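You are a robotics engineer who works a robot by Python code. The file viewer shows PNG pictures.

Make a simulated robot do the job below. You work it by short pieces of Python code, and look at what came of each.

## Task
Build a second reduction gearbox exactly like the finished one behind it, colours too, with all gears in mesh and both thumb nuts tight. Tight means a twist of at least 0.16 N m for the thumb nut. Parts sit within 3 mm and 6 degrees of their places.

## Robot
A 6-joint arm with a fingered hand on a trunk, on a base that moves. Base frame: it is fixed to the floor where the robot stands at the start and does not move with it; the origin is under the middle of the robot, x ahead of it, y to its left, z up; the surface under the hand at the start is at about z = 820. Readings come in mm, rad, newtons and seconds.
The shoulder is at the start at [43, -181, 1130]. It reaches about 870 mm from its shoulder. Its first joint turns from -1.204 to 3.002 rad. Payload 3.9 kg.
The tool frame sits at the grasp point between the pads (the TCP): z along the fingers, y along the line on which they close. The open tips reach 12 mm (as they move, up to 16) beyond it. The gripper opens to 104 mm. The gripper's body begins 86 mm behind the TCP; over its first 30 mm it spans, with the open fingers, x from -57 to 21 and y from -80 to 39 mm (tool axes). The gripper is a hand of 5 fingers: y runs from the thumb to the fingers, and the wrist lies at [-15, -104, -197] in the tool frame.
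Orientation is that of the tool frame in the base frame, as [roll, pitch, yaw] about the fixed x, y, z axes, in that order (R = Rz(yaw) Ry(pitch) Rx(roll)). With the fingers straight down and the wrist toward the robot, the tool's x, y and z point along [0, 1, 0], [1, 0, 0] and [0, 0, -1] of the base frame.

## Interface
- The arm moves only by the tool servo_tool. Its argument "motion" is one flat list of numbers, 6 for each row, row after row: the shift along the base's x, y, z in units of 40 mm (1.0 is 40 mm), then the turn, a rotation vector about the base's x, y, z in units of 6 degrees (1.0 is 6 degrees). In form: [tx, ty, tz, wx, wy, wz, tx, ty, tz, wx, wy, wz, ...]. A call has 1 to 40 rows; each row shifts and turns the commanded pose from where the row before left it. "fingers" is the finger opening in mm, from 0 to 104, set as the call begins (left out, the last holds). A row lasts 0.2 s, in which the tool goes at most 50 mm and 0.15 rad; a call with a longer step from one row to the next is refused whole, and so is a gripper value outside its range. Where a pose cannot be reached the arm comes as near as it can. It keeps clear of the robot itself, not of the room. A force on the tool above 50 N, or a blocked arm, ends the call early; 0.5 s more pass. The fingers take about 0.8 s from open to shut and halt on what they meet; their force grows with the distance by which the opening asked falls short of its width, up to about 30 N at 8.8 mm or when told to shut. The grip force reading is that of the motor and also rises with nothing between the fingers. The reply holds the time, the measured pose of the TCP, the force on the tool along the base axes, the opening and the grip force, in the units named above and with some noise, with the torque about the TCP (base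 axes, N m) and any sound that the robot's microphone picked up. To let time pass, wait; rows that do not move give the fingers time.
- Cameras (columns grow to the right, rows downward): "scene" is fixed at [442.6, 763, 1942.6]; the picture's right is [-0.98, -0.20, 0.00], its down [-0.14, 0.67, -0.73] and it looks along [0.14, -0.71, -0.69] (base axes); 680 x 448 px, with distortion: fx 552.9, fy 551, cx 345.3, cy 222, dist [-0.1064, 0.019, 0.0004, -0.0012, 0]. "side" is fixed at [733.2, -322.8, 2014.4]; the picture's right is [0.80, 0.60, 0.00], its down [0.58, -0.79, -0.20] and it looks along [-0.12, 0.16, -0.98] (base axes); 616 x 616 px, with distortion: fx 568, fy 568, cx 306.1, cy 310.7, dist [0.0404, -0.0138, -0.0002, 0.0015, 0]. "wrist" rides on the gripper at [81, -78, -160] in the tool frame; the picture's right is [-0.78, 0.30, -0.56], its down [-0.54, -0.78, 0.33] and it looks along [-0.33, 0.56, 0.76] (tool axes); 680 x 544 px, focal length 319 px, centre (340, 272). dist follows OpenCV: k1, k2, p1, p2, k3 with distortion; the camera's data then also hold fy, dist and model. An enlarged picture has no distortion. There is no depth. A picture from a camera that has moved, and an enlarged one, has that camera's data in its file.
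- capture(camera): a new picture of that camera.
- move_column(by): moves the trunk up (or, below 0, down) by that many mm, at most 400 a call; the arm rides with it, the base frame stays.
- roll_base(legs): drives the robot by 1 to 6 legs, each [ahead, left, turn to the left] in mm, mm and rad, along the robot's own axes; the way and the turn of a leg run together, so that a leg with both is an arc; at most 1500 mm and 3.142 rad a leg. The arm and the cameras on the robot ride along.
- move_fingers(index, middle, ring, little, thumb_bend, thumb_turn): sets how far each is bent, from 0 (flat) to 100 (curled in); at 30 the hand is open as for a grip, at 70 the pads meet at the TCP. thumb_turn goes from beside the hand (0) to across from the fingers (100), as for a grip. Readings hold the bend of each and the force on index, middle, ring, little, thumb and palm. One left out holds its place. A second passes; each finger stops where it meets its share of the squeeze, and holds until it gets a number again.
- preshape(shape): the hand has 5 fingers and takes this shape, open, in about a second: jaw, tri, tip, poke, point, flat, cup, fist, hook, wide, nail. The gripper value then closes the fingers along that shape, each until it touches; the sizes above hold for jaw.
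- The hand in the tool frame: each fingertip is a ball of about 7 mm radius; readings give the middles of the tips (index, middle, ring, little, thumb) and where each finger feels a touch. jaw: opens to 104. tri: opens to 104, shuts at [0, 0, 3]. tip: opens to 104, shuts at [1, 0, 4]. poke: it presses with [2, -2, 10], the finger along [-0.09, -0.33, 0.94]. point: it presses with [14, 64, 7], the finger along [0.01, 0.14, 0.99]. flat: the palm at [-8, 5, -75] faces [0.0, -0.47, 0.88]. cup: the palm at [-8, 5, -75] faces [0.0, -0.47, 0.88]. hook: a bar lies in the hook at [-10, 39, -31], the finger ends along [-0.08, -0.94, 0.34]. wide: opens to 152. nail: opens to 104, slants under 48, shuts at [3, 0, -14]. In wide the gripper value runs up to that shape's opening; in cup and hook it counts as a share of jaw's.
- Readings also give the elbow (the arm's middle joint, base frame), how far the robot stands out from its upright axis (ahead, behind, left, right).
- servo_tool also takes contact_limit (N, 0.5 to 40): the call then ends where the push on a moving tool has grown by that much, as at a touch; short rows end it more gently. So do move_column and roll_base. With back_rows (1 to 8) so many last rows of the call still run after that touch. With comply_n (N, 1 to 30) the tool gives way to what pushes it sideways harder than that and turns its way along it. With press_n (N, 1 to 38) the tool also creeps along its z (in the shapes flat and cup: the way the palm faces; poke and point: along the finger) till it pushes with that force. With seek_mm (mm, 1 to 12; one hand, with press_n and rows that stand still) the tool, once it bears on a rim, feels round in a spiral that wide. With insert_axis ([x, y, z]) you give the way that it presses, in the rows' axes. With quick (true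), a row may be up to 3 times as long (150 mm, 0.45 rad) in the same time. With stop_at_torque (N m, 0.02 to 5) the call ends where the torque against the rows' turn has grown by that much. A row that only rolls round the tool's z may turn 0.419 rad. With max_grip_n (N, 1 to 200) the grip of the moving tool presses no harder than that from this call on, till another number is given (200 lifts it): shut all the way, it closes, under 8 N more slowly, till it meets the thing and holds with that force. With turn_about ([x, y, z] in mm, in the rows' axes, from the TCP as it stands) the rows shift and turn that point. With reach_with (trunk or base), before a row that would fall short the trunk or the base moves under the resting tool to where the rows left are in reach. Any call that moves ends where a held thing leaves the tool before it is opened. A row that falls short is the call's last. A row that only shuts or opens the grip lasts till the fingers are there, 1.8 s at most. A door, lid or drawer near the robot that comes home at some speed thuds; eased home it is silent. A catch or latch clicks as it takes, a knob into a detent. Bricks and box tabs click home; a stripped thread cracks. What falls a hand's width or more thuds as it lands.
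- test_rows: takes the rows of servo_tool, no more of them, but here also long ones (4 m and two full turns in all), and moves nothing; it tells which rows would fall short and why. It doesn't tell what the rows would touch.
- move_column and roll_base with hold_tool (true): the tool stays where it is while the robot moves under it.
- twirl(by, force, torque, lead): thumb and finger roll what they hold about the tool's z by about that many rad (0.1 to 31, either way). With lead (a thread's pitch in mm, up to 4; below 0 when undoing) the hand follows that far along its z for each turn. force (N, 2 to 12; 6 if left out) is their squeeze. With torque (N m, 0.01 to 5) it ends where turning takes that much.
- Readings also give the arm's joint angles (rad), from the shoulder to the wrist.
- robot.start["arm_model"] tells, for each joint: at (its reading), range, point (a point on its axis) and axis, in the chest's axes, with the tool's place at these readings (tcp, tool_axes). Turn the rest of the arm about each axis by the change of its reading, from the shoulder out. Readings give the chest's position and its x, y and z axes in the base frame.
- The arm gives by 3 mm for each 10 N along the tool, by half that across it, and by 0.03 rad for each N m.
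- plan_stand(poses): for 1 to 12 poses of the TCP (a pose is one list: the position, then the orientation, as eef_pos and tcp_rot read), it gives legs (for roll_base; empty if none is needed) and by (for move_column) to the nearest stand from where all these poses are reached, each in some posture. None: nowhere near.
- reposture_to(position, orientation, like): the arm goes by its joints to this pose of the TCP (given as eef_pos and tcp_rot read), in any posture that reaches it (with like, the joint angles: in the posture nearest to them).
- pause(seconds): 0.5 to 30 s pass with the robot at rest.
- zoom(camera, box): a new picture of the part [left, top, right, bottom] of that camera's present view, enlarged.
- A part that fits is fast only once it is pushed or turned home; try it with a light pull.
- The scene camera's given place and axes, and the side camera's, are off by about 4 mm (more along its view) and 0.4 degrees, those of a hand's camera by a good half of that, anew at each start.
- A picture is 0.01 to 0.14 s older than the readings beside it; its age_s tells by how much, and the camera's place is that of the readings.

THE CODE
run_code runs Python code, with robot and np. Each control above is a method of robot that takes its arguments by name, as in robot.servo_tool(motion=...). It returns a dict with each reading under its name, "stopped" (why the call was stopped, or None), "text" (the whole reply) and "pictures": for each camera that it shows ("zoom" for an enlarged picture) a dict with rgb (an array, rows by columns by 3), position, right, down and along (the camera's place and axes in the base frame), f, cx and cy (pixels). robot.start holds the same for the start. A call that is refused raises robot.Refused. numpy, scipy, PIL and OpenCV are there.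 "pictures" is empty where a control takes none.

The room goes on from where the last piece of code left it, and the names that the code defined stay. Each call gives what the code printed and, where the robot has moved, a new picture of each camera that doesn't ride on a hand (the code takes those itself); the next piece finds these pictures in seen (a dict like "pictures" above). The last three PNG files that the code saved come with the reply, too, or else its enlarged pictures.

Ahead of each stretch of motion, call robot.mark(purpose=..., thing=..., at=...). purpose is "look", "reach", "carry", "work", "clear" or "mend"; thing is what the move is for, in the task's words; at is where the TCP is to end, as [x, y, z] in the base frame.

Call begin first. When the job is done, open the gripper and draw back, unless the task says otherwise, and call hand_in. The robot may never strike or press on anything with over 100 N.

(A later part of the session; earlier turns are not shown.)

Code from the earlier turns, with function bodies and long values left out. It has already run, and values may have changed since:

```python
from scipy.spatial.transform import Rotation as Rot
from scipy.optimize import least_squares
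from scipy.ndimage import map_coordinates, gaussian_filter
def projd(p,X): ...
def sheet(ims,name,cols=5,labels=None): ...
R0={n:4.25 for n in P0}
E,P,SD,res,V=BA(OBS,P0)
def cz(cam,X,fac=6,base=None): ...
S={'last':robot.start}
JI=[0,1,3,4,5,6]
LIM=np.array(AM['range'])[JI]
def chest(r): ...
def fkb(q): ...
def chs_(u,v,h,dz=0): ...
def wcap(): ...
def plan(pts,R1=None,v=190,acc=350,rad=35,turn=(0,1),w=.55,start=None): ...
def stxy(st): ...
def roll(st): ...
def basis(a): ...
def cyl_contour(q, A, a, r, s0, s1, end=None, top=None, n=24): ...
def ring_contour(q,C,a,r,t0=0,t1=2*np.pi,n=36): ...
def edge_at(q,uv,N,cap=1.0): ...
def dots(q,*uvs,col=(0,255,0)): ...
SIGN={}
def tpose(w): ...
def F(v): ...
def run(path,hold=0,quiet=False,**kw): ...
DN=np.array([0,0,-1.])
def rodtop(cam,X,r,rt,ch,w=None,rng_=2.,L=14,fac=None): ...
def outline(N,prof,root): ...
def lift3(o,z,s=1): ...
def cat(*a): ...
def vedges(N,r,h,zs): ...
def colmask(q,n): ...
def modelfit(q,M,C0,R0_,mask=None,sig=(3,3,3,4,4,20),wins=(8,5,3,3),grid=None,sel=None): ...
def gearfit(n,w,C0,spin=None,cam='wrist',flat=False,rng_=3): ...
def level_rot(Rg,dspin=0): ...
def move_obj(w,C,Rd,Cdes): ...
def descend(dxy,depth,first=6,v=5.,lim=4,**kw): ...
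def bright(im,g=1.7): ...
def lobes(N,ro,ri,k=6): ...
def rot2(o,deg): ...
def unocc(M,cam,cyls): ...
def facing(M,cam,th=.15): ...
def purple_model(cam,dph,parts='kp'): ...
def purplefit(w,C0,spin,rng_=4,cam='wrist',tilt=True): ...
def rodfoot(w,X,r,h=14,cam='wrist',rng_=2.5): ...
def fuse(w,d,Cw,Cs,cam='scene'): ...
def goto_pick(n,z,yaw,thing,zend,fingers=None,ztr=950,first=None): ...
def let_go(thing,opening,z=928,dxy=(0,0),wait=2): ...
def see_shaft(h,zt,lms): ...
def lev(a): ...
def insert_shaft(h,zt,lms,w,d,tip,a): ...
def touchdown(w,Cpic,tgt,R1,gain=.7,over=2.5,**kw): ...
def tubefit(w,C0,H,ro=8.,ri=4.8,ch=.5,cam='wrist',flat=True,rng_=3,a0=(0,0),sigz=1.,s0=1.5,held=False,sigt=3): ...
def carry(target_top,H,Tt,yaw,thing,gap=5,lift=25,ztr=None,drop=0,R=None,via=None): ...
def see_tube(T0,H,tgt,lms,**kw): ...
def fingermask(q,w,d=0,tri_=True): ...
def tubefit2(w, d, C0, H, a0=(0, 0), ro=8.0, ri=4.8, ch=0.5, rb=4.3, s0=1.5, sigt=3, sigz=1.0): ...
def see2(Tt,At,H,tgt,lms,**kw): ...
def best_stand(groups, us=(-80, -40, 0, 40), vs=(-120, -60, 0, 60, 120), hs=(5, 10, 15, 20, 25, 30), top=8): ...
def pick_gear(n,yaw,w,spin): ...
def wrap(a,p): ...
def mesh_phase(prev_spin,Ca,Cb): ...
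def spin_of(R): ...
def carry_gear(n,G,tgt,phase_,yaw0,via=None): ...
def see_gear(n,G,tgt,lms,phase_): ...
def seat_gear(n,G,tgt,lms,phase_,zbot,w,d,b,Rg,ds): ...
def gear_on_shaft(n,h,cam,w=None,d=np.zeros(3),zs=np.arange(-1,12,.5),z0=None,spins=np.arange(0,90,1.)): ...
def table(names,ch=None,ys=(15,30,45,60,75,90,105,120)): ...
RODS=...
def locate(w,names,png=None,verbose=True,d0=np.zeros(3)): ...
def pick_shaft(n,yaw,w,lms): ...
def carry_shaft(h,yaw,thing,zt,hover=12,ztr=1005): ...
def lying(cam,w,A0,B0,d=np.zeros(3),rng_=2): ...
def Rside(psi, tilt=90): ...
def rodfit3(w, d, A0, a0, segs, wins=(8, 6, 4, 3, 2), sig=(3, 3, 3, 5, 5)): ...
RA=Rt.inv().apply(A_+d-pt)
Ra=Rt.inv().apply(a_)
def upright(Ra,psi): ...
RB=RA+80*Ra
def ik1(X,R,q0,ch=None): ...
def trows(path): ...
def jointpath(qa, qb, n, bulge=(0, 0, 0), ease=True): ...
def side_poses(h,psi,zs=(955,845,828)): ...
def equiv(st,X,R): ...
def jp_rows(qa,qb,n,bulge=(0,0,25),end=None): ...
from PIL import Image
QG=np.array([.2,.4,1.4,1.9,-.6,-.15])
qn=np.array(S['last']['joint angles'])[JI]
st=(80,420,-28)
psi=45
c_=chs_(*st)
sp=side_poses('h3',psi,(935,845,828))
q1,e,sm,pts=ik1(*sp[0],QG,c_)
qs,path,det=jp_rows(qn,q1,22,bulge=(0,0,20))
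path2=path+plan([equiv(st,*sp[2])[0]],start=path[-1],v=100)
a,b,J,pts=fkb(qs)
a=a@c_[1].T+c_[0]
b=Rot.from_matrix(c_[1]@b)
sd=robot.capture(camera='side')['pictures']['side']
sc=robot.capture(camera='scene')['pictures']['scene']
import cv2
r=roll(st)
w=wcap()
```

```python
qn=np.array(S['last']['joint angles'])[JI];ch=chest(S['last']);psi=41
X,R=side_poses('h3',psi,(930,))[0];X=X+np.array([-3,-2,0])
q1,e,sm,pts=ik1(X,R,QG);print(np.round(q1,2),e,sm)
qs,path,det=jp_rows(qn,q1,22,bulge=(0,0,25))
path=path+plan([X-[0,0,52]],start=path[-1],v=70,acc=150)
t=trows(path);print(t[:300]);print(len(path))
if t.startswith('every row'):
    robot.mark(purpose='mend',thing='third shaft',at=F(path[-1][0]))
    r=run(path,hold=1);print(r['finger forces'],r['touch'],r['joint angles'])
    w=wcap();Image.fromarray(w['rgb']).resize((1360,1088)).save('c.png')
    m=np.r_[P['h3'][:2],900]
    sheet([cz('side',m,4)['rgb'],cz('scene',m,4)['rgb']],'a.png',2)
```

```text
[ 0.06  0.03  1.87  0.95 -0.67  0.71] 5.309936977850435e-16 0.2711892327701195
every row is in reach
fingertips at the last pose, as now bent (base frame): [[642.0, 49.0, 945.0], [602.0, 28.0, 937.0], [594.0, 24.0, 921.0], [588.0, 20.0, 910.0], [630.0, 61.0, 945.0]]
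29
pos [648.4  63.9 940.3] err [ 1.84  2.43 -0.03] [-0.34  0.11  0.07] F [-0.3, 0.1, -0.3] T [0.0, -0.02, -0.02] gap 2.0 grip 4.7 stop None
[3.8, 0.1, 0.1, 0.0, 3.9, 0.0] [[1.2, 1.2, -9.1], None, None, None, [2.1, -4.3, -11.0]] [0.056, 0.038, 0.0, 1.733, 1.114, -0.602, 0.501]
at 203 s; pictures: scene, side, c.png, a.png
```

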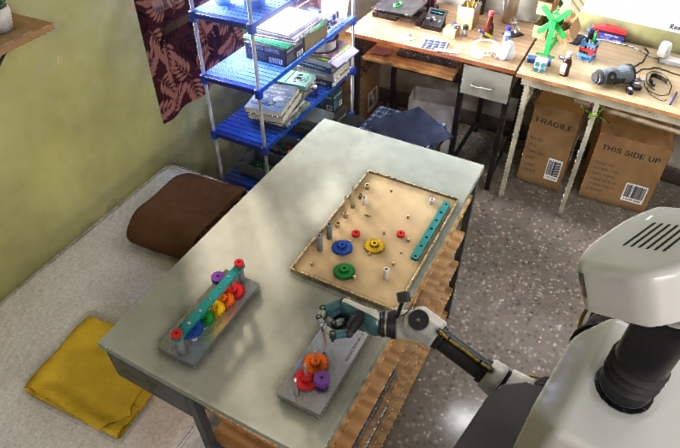

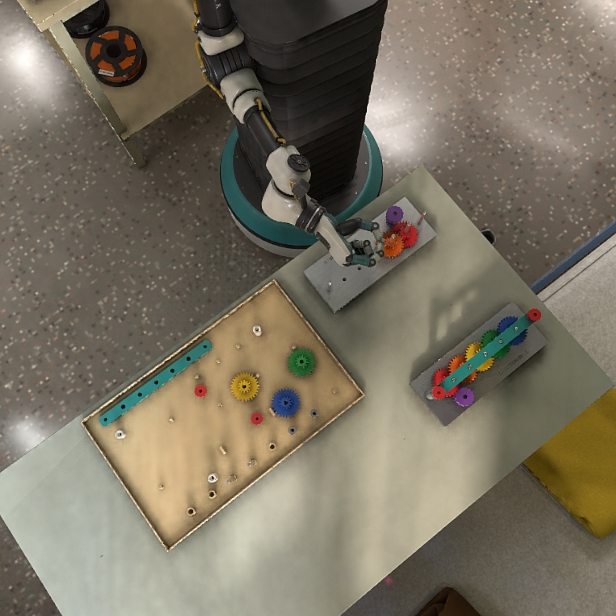

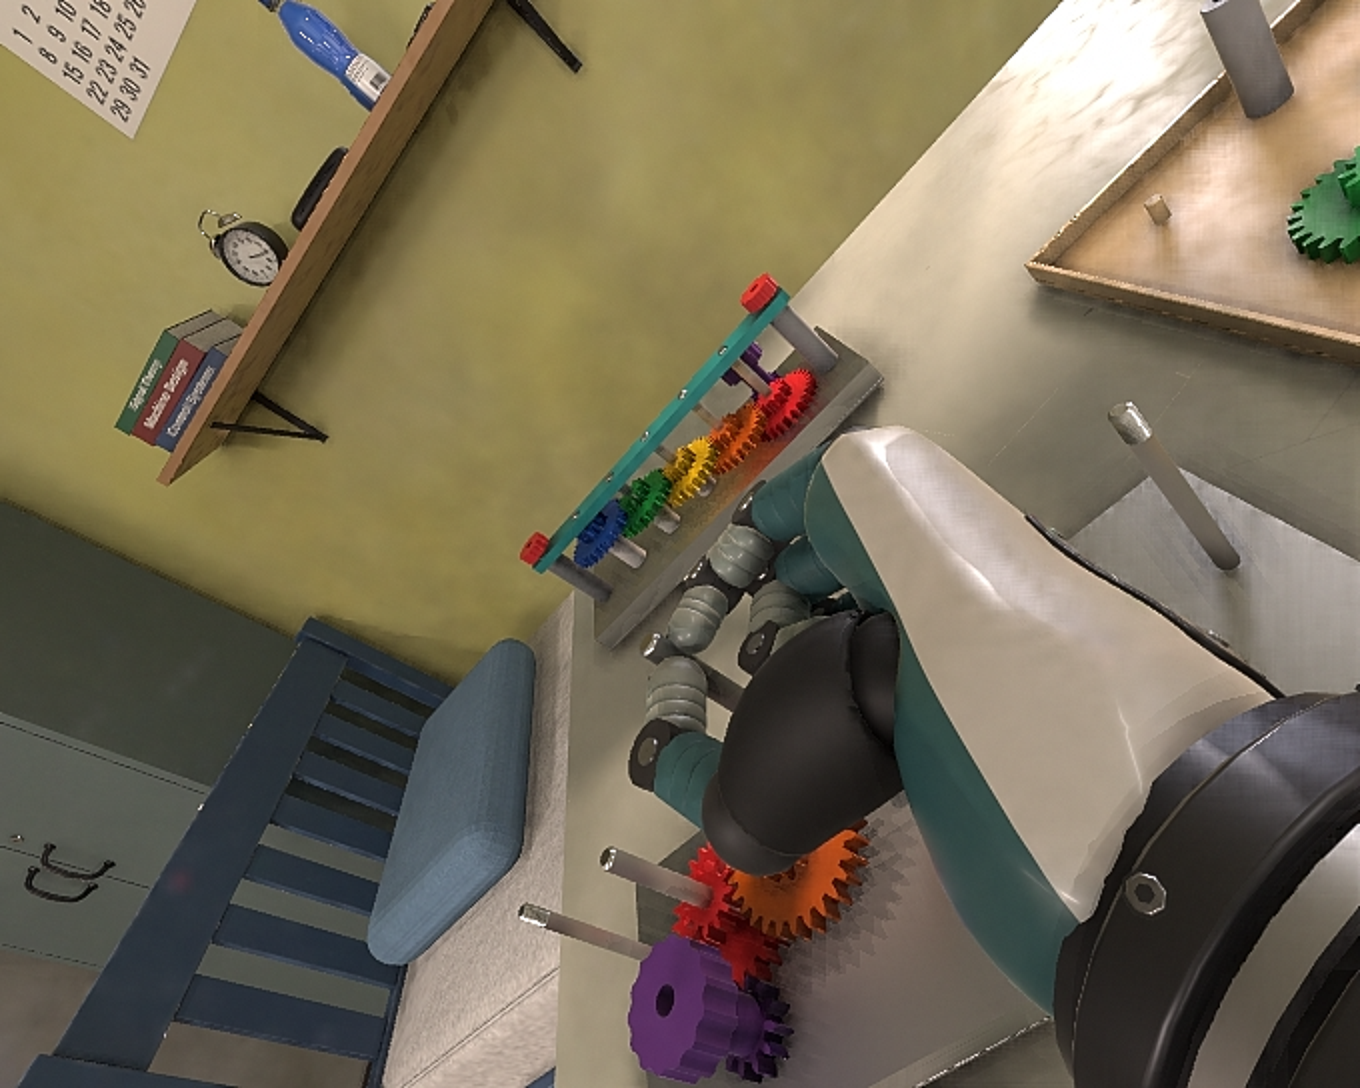

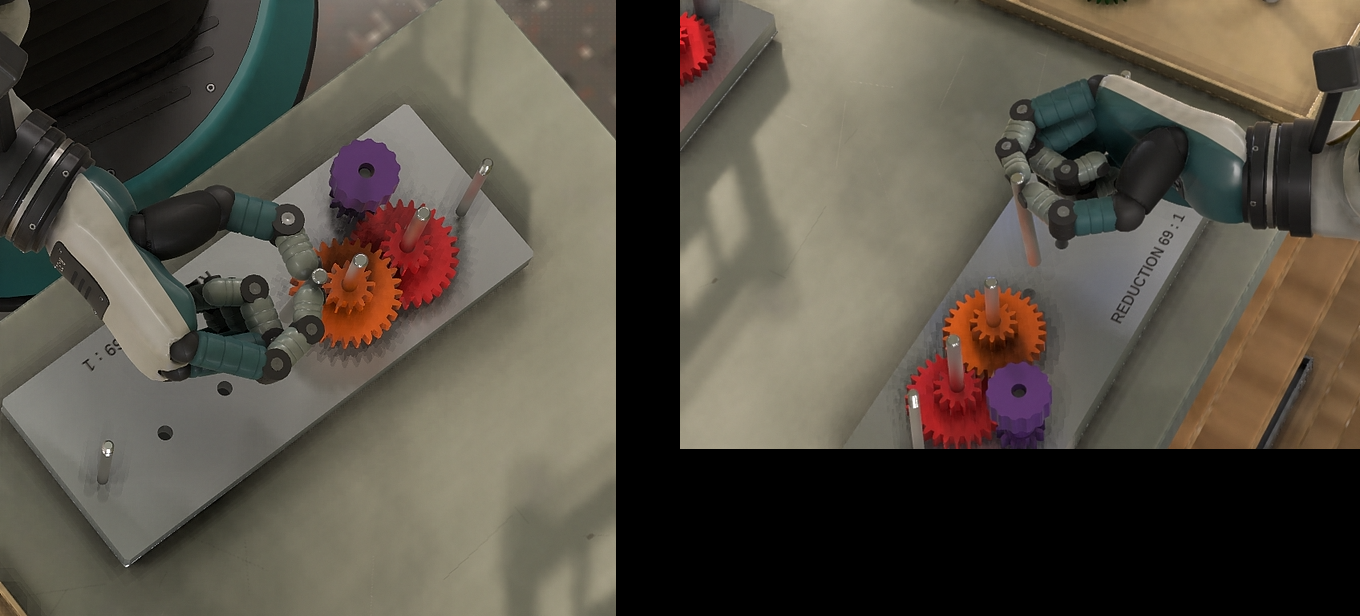

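```python
w=wcap();d=locate(w,['t1','pk','studA','studB'],png='c.png');pt,Rt=tpose(w);print(pt,pt-d,S['cmd'][0])
A0=pt-d+Rt.apply(RA);a0=Rt.apply(Ra);print(A0,a0,A0+80*a0)
ims=[]
for c in('side','scene'):
    q=cz(c,A0+35*a0,10);uv,N=cyl_contour(q,A0,a0,4.,0,80,n=20);ims.append(dots(q,uv))
q=cz('wrist',A0+20*a0+d,5,w);q['position']=q['position']-d;uv,N=cyl_contour(q,A0,a0,4.,0,80,n=20);ims.append(dots(q,uv))
sheet(ims,'a.png',3)
```

```text
locate [-2.89 -1.01  0.15] ['pk', 't1', 'studA'] res [ 0.04  0.04 -0.19 -0.74  0.04  0.17]
[648.12  62.81 939.09] [651.    63.82 938.94] [646.56  61.47 940.33]
[640.11  58.63 956.63] [-0. -0. -1.] [639.98  58.52 876.63]
at 203 s; pictures: c.png
```

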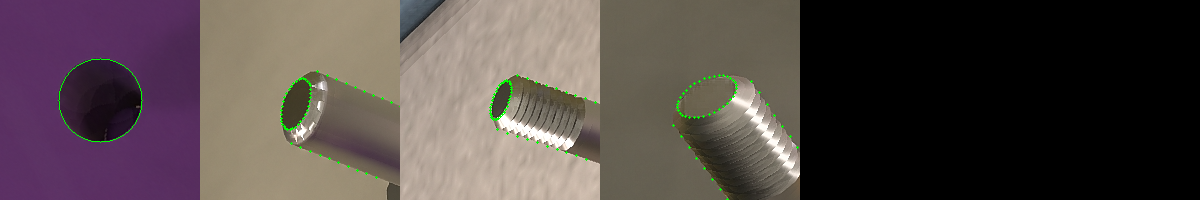

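View /tmp/a.png

```text
The path /tmp/a.png does not exist. Please provide a valid path.
```

```python
import os;print(os.getcwd(),[i.shape for i in ims])
sheet(ims,'s1.png',3)
```

```text
/workdir/runs/start0 [(616, 616, 3), (449, 680, 3), (544, 680, 3)]
at 203 s; pictures: none, as the robot has not moved
```

View /workdir/runs/start0/s1.png

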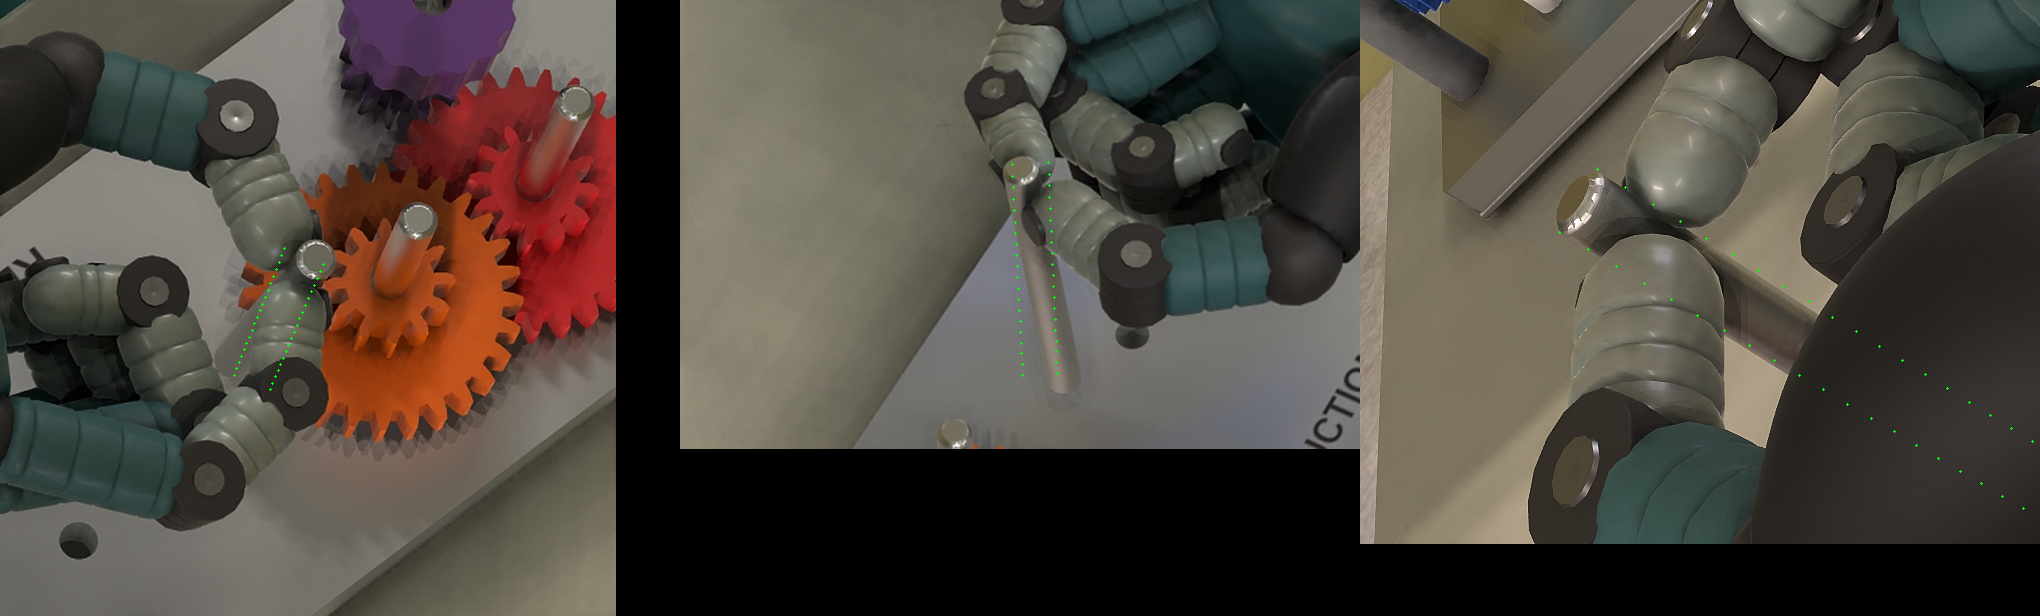

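```python
def rodfit4(w,d,A0,a0,wins=(12,8,6,4,3,2),sig=(3,3,3,6,6),sc=(20,78),tipvis=True):
    a0,e1,e2=basis(a0);Q={}
    for c in('side','scene','wrist'):
        m=A0+a0*(40 if c=='scene' else 15)
        if c=='wrist':q=cz(c,m+d,5,w);q['position']=q['position']-d
        else:q=cz(c,m,10)
        Q[c]=q
    def pose_(x):a=a0+np.radians(x[3])*e1+np.radians(x[4])*e2;return A0+x[:3],a/np.linalg.norm(a)
    def fa(c,x):
        A,a=pose_(x);q=Q[c];L=[]
        if c=='side':L=[ring_contour(q,A,a,4.,n=30)] if 0 else [ring_contour(q,A,a,2.75,n=30)]
        if c=='scene':
            L=[cyl_contour(q,A,a,4.,*sc,n=30),ring_contour(q,A,a,2.75,n=16)]
            if tipvis:u,N=cyl_contour(q,A+80*a,a,4.,-3,-2,-1.25,n=20);L.append((u[40:],N[40:]))
        if c=='wrist':L=[ring_contour(q,A,a,2.75,n=24),cyl_contour(q,A,a,4.,2,7,n=8),cyl_contour(q,A,a,4.,26,42,n=20)]
        return np.vstack([l[0] for l in L]),np.vstack([l[1] for l in L])
    x=np.zeros(5)
    for wn in wins:
        T_=[]
        for c,q in Q.items():
            uv,N=fa(c,x);s=np.arange(-wn,wn+.1,.5);g=gaussian_filter(edge_at(q,uv[:,None]+s[None,:,None]*N[:,None],N[:,None]),(0,1.5));T_.append((c,uv+s[g.argmax(1)][:,None]*N,N,np.minimum(g.max(1)/.5,1)))
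        sol=least_squares(lambda y:np.concatenate([((fa(c,y)[0]-tg)*N).sum(1)*wt for c,tg,N,wt in T_]+[y/np.array(sig)]),x,loss='cauchy',f_scale=1.5);x=sol.x
    return *pose_(x),float(np.median(abs(sol.fun))),[dots(Q[c],fa(c,x)[0]) for c in Q]
zf=Rt.apply([0,0,1.]);a1=a0-zf*.135;a1/=np.linalg.norm(a1)
A,a,e,ims=rodfit4(w,d,A0+zf*2.5,a1);print(A,a,A+80*a,e,'tool',Rt.inv().apply(A-pt+d),Rt.inv().apply(a))
sheet(ims,'s1.png',2)
```

```text
[642.93  59.27 955.82] [-0.11 -0.01 -0.99] [633.89  58.85 876.33] 0.7805640720290862 tool [ 15.91  -2.51 -10.55] [-1.   -0.03  0.  ]
at 203 s; pictures: s1.png
```

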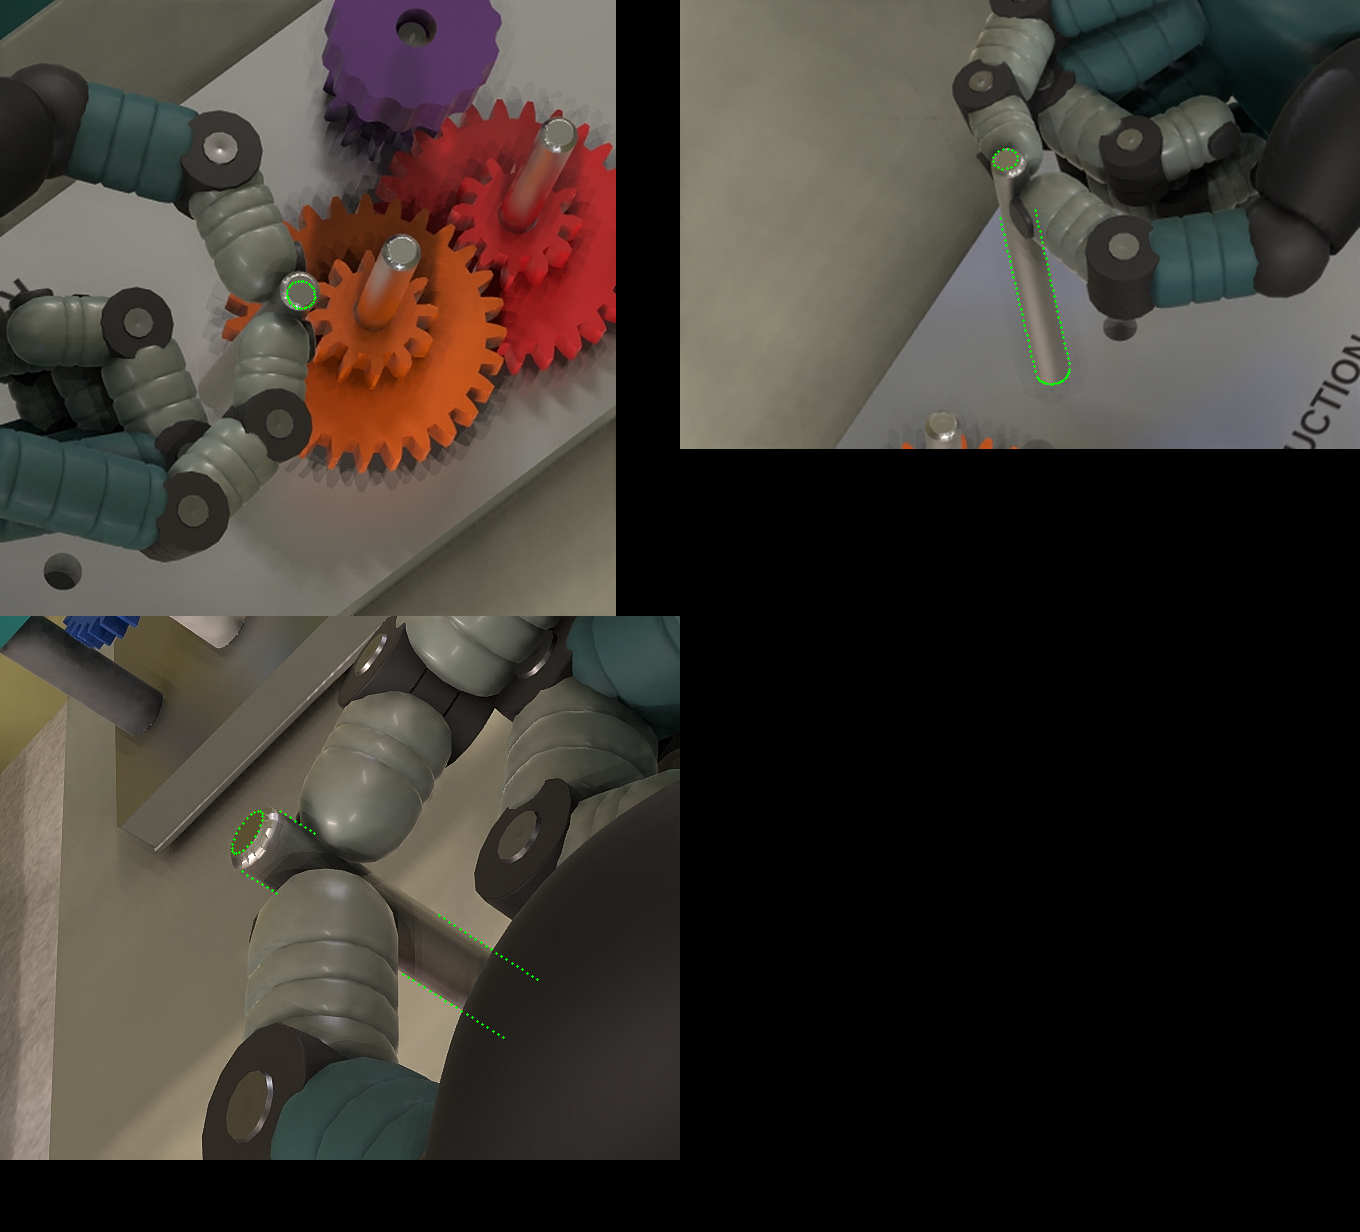

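```python
for c in('side','scene'):
    for n in('t1','t2','studA'):
        C_,e,im,q=rodtop(c,P[n],*RODS[n]);print(c,n,C_-P[n],round(e,2))
print(R0,SIGN,RODS)
```

```text
side t1 [0.22 1.04 0.  ] 0.78
side t2 [-0.08  0.02  0.  ] 0.36
side studA [ 0.16 -0.09  0.  ] 0.54
scene t1 [0.09 0.88 0.  ] 0.99
scene t2 [-0.38  0.09  0.  ] 0.74
scene studA [-0.18 -0.15  0.  ] 0.58
{'green': 4.25, 'blue': 4.25, 'yellow': 4.25, 'red': 4.25, 'orange': 4.25, 'purple': 4.25, 'post1': 3.48, 'post2': 3.48, 'nut1': 3.33, 'nut2': 3.33, 'sp4': 4.7, 'sp1': 4.7, 'sp2': 4.7, 'sp3': 4.7, 'br0': 3.68, 'br6': 3.68, 'h1': 4.12, 'h2': 4.12, 'h3': 4.12, 'h4': 4.12, 'h5': 4.12, 'mnutA': 3.3, 'mnutB': 3.3, 'mpurple': 4.25, 's1': 2.5, 's2': 2.5, 's3': 2.5, 's4': 2.5, 'pk': 4.27} {} {'s2': (4, 2.75, 1.25), 's3': (4, 2.75, 1.25), 's4': (4, 2.75, 1.25), 'stub': (4, 3.1, 0.9), 'studA': (3, 2.1, 0.9), 'studB': (3, 2.1, 0.9), 't1': (4, 2.75, 1.25), 't2': (4, 2.75, 1.25), 't3': (4, 2.75, 1.25), 't4': (4, 2.75, 1.25), 't5': (4, 2.75, 1.25)}
at 203 s; pictures: 792_zoom.png, 793_zoom.png, 794_zoom.png
```

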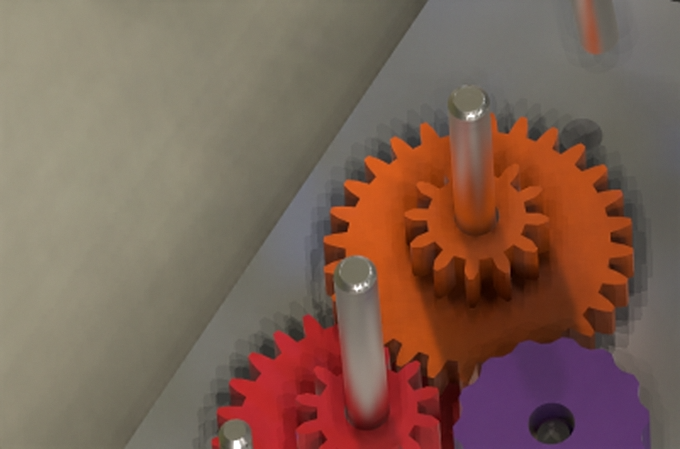

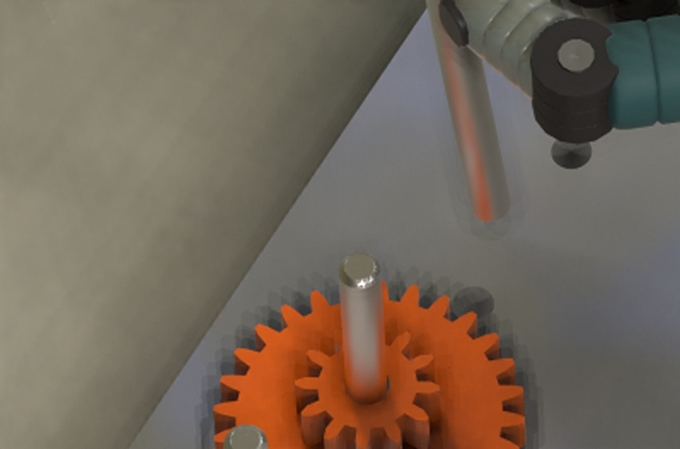

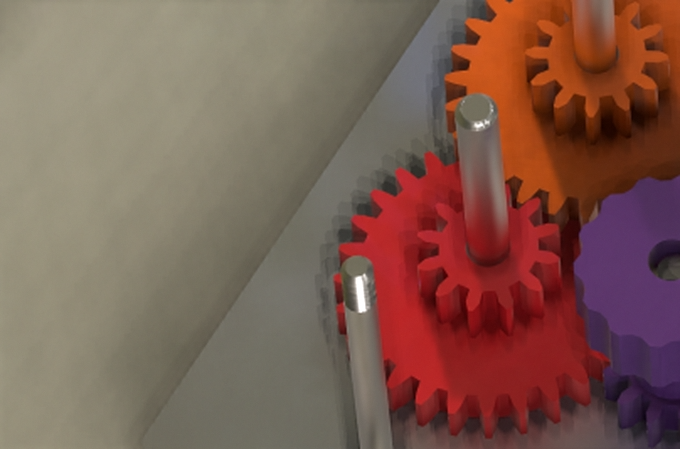

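```python
P['t1']=P['t1']+[.15,.95,0]
def rodfit4(w,d,A0,a0,wins=(10,8,6,4,3,2,2),sig=(3,3,3,6,6,1.5,1.5,1.5),sc=(20,78),tipvis=True):
    a0,e1,e2=basis(a0);Q={}
    for c in('side','scene','wrist'):
        m=A0+a0*(40 if c=='scene' else 15)
        if c=='wrist':q=cz(c,m+d,5,w);q['position']=q['position']-d
        else:q=cz(c,m,10 if c=='scene' else 12)
        Q[c]=q
    def pose_(x):a=a0+np.radians(x[3])*e1+np.radians(x[4])*e2;return A0+x[:3],a/np.linalg.norm(a)
    def fa(c,x):
        A,a=pose_(x);q=Q[c];L=[]
        if c=='side':L=[ring_contour(q,A,a,2.75,n=30),ring_contour(q,A+a*1.25,a,4,n=30)]
        if c=='scene':
            L=[cyl_contour(q,A,a,4.,*sc,n=30),ring_contour(q,A,a,2.75,n=24)]
            if tipvis:u,N=cyl_contour(q,A+80*a,a,4.,-3,-2,-1.25,n=20);L.append((u[40:],N[40:]))
        if c=='wrist':A=A+x[5:8];L=[ring_contour(q,A,a,2.75,n=24),cyl_contour(q,A,a,4.,2,7,n=8),cyl_contour(q,A,a,4.,24,37,n=20)]
        return np.vstack([l[0] for l in L]),np.vstack([l[1] for l in L])
    x=np.zeros(8)
    for wn in wins:
        T_=[]
        for c,q in Q.items():
            uv,N=fa(c,x);s=np.arange(-wn,wn+.1,.5);g=gaussian_filter(edge_at(q,uv[:,None]+s[None,:,None]*N[:,None],N[:,None]),(0,1.5));T_.append((c,uv+s[g.argmax(1)][:,None]*N,N,np.minimum(g.max(1)/.5,1)))
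        sol=least_squares(lambda y:np.concatenate([((fa(c,y)[0]-tg)*N).sum(1)*wt for c,tg,N,wt in T_]+[y/np.array(sig)]),x,loss='cauchy',f_scale=1.5);x=sol.x
    print('wrist shift',x[5:8])
    return *pose_(x),float(np.median(abs(sol.fun))),[dots(Q[c],fa(c,x)[0],*([cyl_contour(Q[c],*pose_(x),4.,30,79,n=10)[0]] if c=='side' else [])) for c in Q]
d=locate(w,['t1','pk','studA','studB'])
A,a,e,ims=rodfit4(w,d,A+[0,0.6,-1],a);print(A,a,A+80*a,e,'tool',Rt.inv().apply(A-pt+d),Rt.inv().apply(a)*100)
sheet(ims,'s1.png',2)
```

```text
locate [-2.88 -1.08  0.12] ['pk', 't1', 'studA'] res [ 0.02 -0.06 -0.07  0.1   0.01  0.06]
wrist shift [ 2.51 -0.06 -1.59]
[642.47  59.93 956.37] [-0.11 -0.01 -0.99] [633.76  59.42 876.84] 0.5021963006584647 tool [ 16.41  -3.28 -10.55] [-99.96  -2.76   0.33]
at 203 s; pictures: s1.png
```

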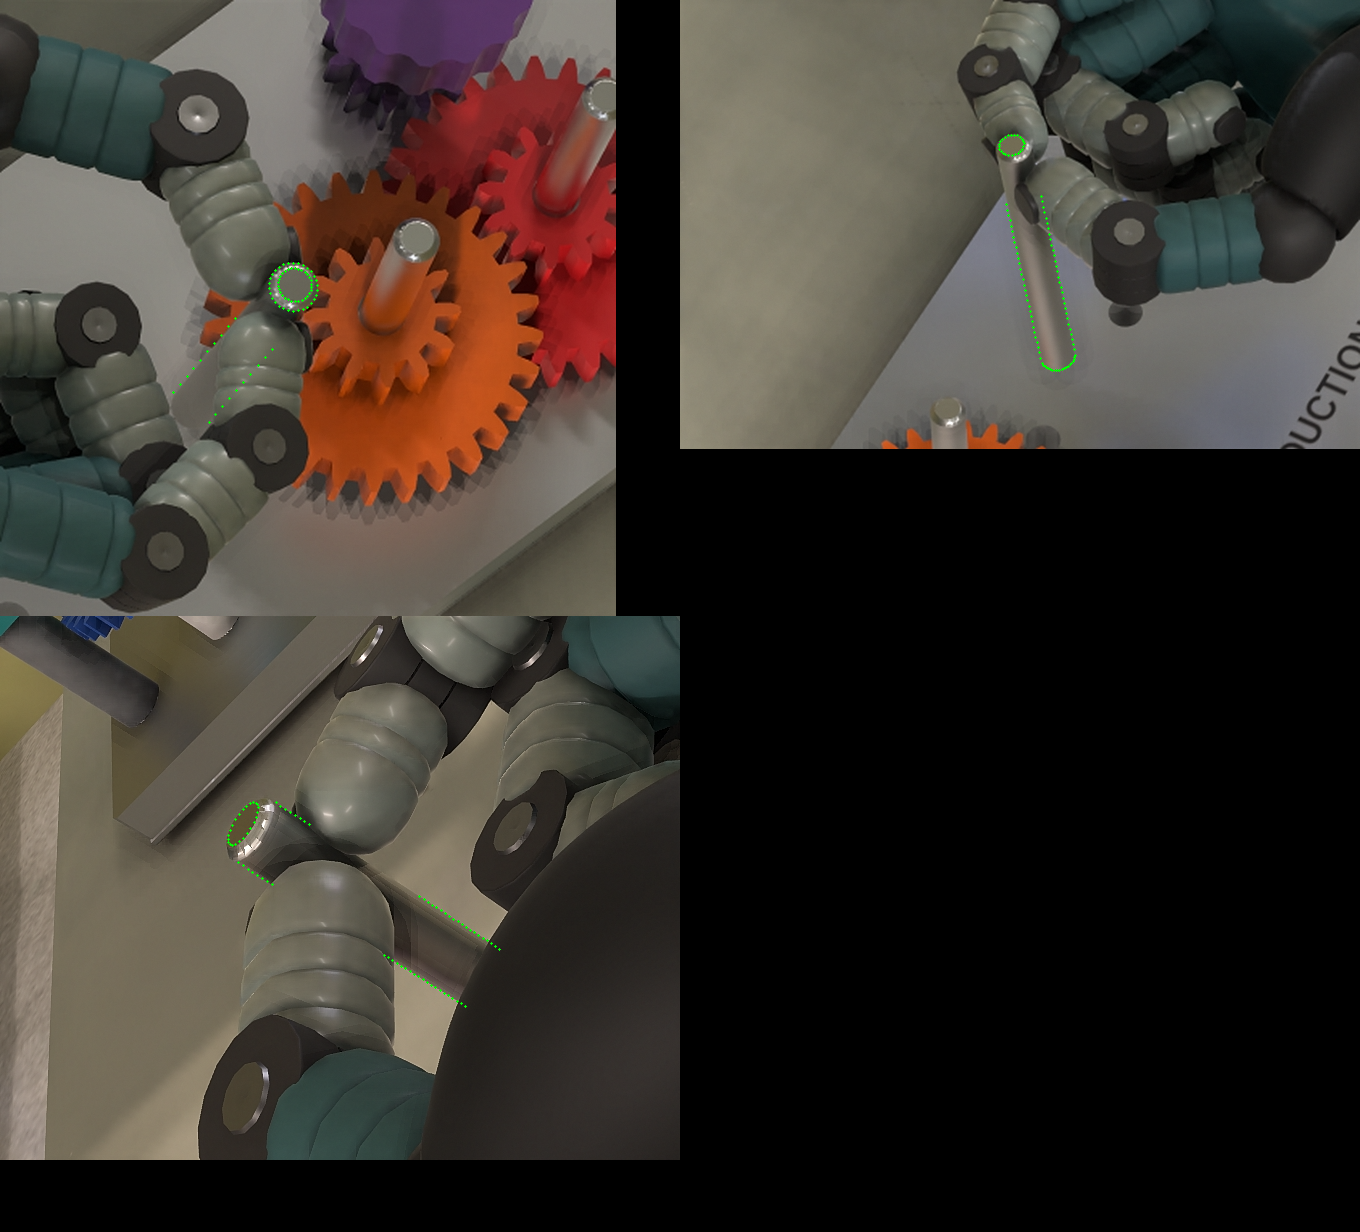

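```python
hf=np.array([np.cos(np.radians(psi)),np.sin(np.radians(psi)),0])
up=np.array([0,0,1.])+hf*np.tan(np.radians(1.5));up/=np.linalg.norm(up)
def reor(a):return lev(up).inv()*lev(-a)
Rd=reor(a);tip=A+80*a;ptm=pt-d
tg=P['h3']+[0,0,8]
g=S['cmd'][0]+(tg+Rd.apply(ptm-tip))-ptm;Rn=Rd*S['cmd'][1]
path=plan([g],Rn,v=35,acc=80,turn=(0,.7));print(g,len(path),trows(path+[(g-[0,0,20],Rn)])[:200])
robot.mark(purpose='mend',thing='third shaft',at=F(g-[0,0,18]))
r=run(path,contact_limit=3,hold=1);print(r['finger forces'],r['touch'])
w=wcap();d=locate(w,['t1','pk','studA','studB']);pt,Rt=tpose(w)
A,a,e,ims=rodfit4(w,d,pt-d+Rt.apply([16.4,-3.3,-10.5]),Rt.apply([-1,-.0276,.003]));print(A,a*100,A+80*a-P['h3'],e,'tool',Rt.inv().apply(A-pt+d),Rt.inv().apply(a)*100)
sheet(ims,'s1.png',2)
```

```text
[645.82  61.01 913.89] 6 every row is in reach
fingertips at the last pose, as now bent (base frame): [[641.0, 49.0, 898.0], [602.0, 27.0, 887.0], [595.0, 23.0, 870.0], [590.0, 20.0, 858.0], [629.0, 61.0, 897.0]]
pos [646.1  61.9 912. ] err [ 0.28  0.89 -1.89] [ 0.17 -0.07 -0.02] F [0.1, -0.5, -1.0] T [0.0, -0.01, -0.02] gap 2.0 grip 5.1 stop None
[3.9, 0.1, 0.0, 0.0, 3.9, 0.0] [[1.8, 1.4, -8.8], None, None, None, [2.1, -6.0, -11.4]]
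locate [-1.76 -0.25  0.49] ['pk', 't1', 'studA'] res [ 0.02 -0.02 -0.12  0.01  0.04  0.05]
wrist shift [-0.01 -0.62 -0.15]
[638.81  60.03 928.02] [ -0.46  -6.11 -99.81] [-0.18 -3.12  7.01] 0.943319981016632 tool [ 15.82  -4.14 -10.3 ] [-99.96   1.86  -1.89]
at 205 s; pictures: scene, side, s1.png
```

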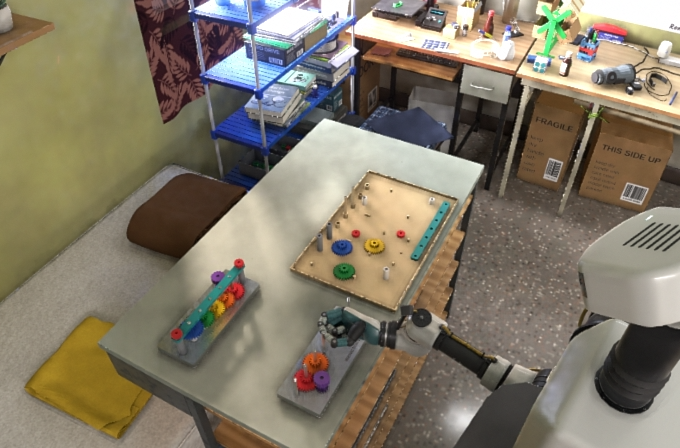

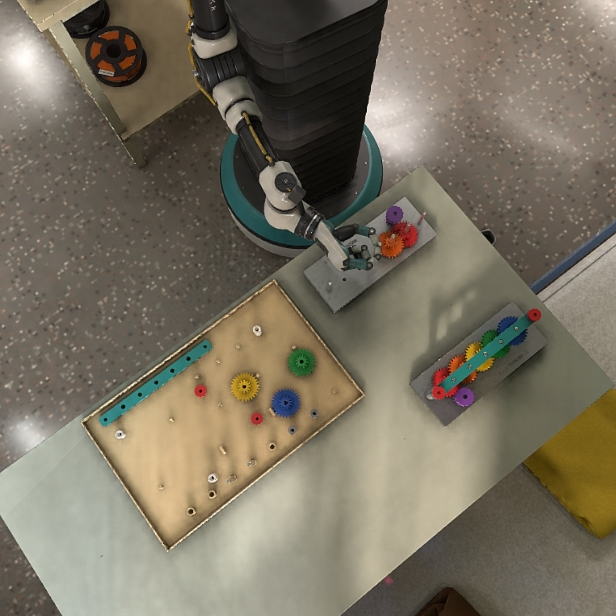

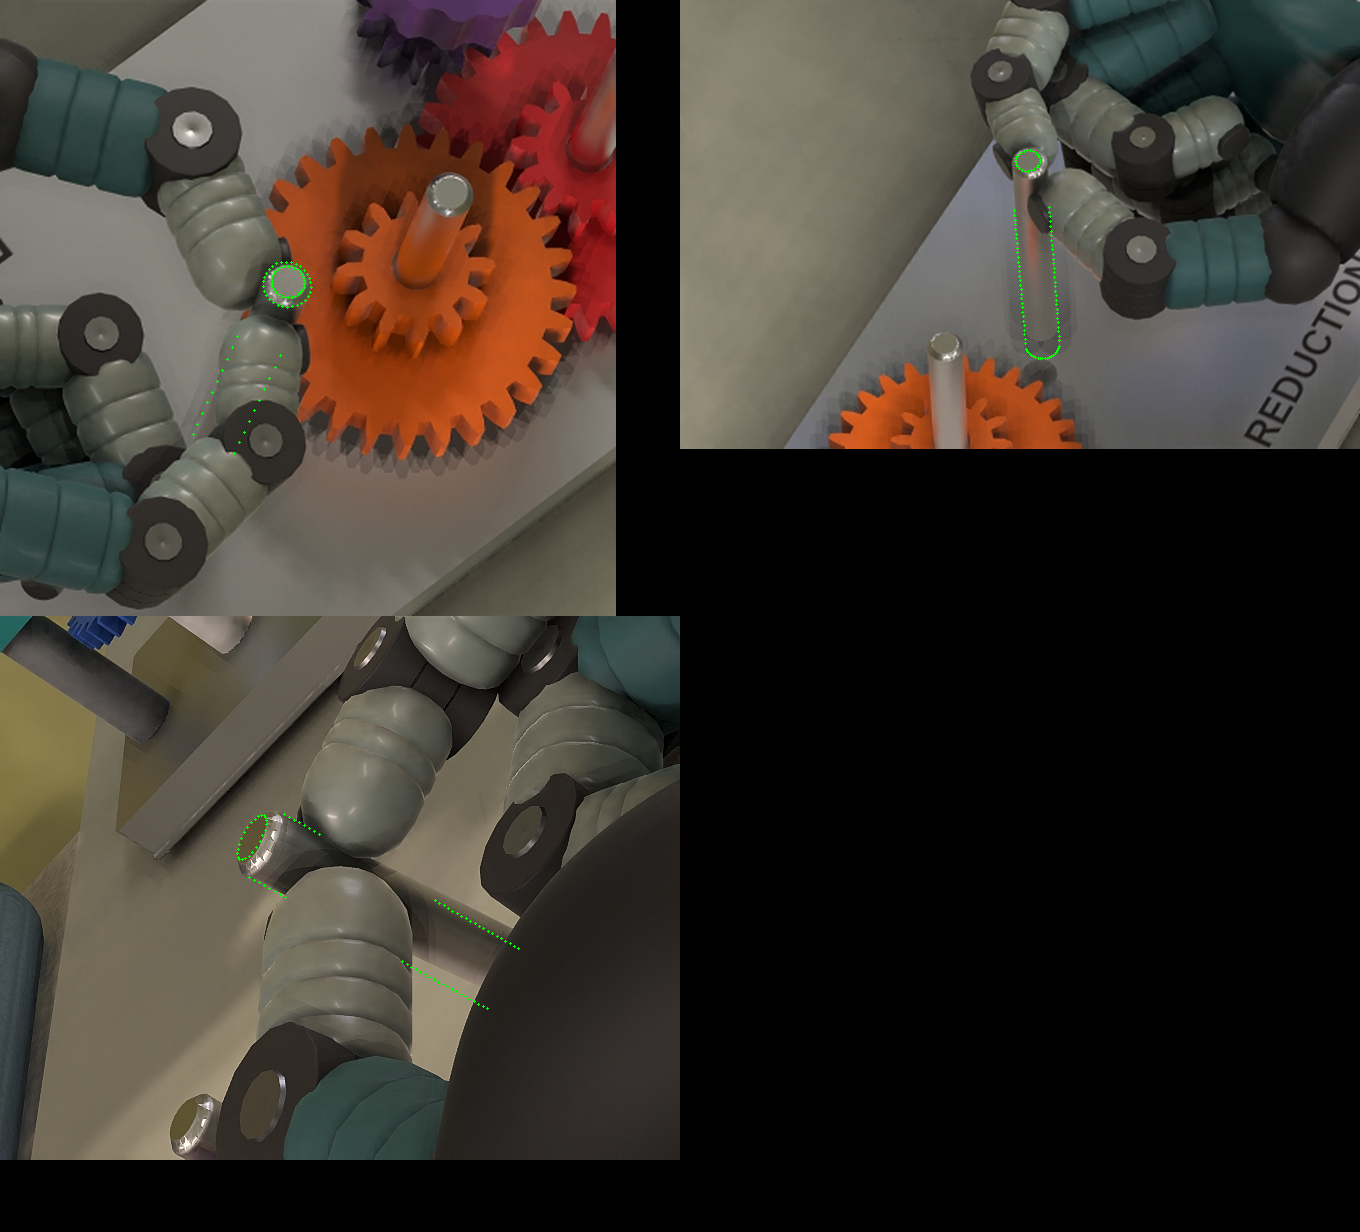

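```python
a1=a+[0,-.06,0];a1/=np.linalg.norm(a1)
A,a,e,ims=rodfit4(w,d,A,a1);print(A,a*100,A+80*a-P['h3'],e,'tool',Rt.inv().apply(A-pt+d),Rt.inv().apply(a)*100)
sheet(ims,'s1.png',2)
q=cz('scene',P['h3']+[0,0,25],16);q2=cz('side',P['h3']+[0,0,25],16)
def enh(im):
    g=im.astype(float);lo,hi=np.percentile(g,(2,98));return np.clip((g-lo)/(hi-lo)*255,0,255).astype(np.uint8)
sheet([enh(dots(q,ring_contour(q,P['h3'],DN,4.12)[0])),enh(dots(q2,ring_contour(q2,P['h3'],DN,4.12)[0]))],'s2.png',2)
```

```text
wrist shift [ 2.18  0.22 -1.51]
[638.8   59.97 928.36] [  1.2  -11.62 -99.31] [ 1.12 -7.59  7.74] 0.5085410909264936 tool [ 16.16  -4.1  -10.36] [-99.66   7.12  -4.26]
at 205 s; pictures: s1.png, s2.png
```

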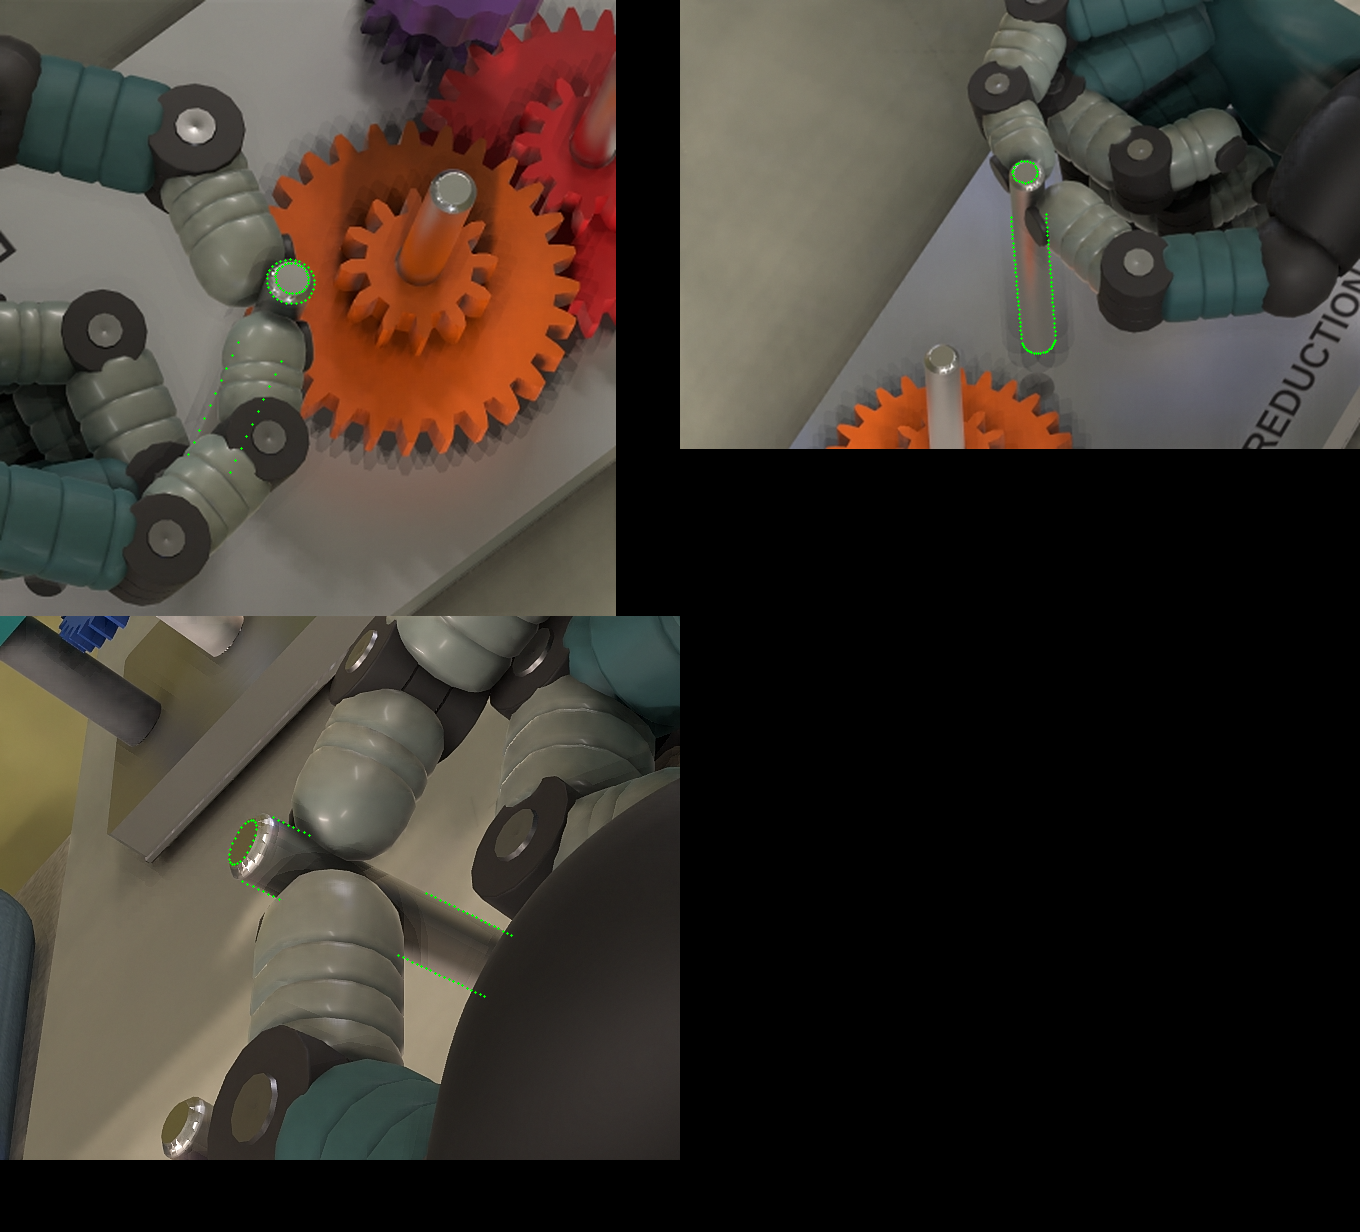

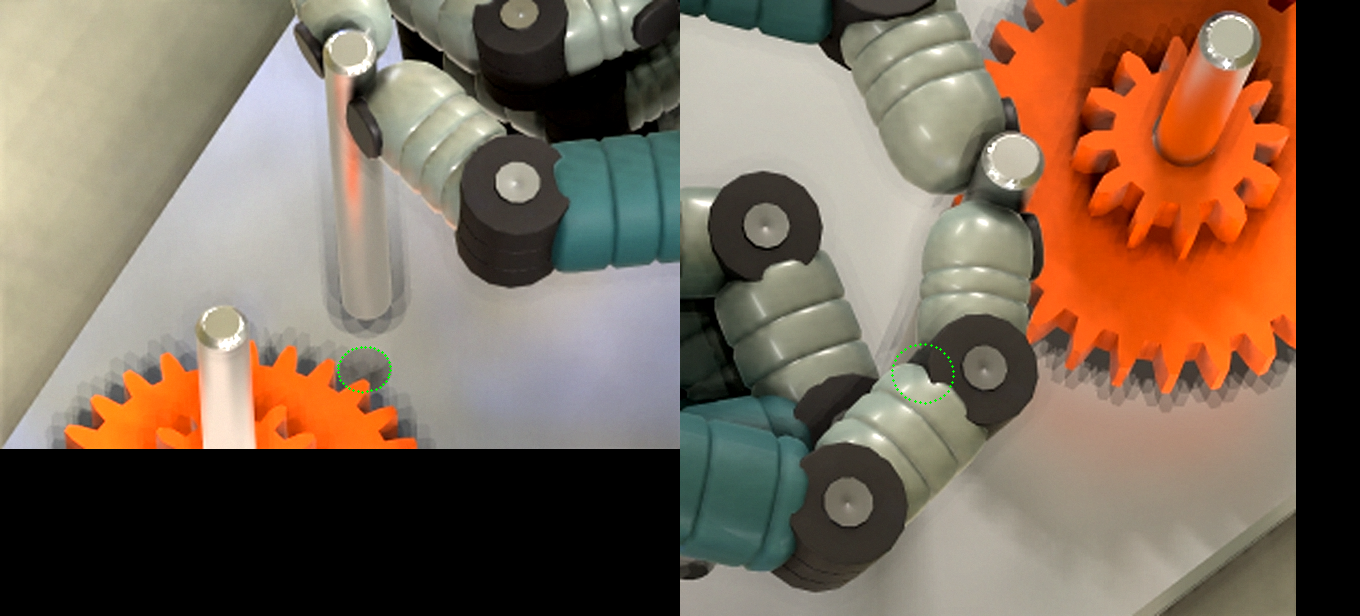

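```python
def see3(A,a,save=True):
    w=wcap();d=locate(w,['t1','pk','studA','studB'],verbose=False);pt,Rt=tpose(w)
    best=None
    for dy in (0,-.05,.05):
        a1=a+[0,dy,0];o=rodfit4(w,d,A,a1/np.linalg.norm(a1))
        if best is None or o[2]<best[2]:best=o
        if o[2]<.56:break
    A,a,e,ims=best;print('top',A,'dir',a*100,'tip-hole',A+80*a-P['h3'],round(e,2),'tool',Rt.inv().apply(A-pt+d),Rt.inv().apply(a)*100)
    if save:sheet(ims,'s1.png',2)
    return A,a,w,d
for k in range(2):
    r=robot.pause(seconds=.5);print(r['finger forces'],r['touch'],r['fingertips'][0],r['fingertips'][4])
    A,a,w,d=see3(A,a)
```

```text
[3.9, 0.0, 0.0, 0.1, 3.9, 0.0] [[1.4, 0.7, -8.5], None, None, None, [2.5, -5.7, -11.5]] [3.9, 6.1, -14.3] [1.6, -11.3, -15.0]
wrist shift [ 1.83  0.11 -1.18]
top [638.78  59.83 928.33] dir [  1.57 -11.48 -99.33] tip-hole [ 1.4  -7.63  7.71] 0.53 tool [ 15.99  -4.14 -10.39] [-99.66   7.25  -3.88]
[4.3, 0.1, 0.0, 0.0, 4.0, 0.0] [[2.1, 1.3, -9.3], None, None, None, [2.4, -6.0, -12.5]] [4.9, 6.0, -14.7] [2.7, -11.0, -15.9]
wrist shift [ 2.71  0.32 -1.57]
top [638.64  59.71 928.89] dir [  0.72 -10.48 -99.45] tip-hole [ 0.58 -6.94  8.17] 0.55 tool [ 16.57  -4.13 -10.57] [-99.75   5.94  -3.86]
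at 206 s; pictures: scene, side, s1.png
```

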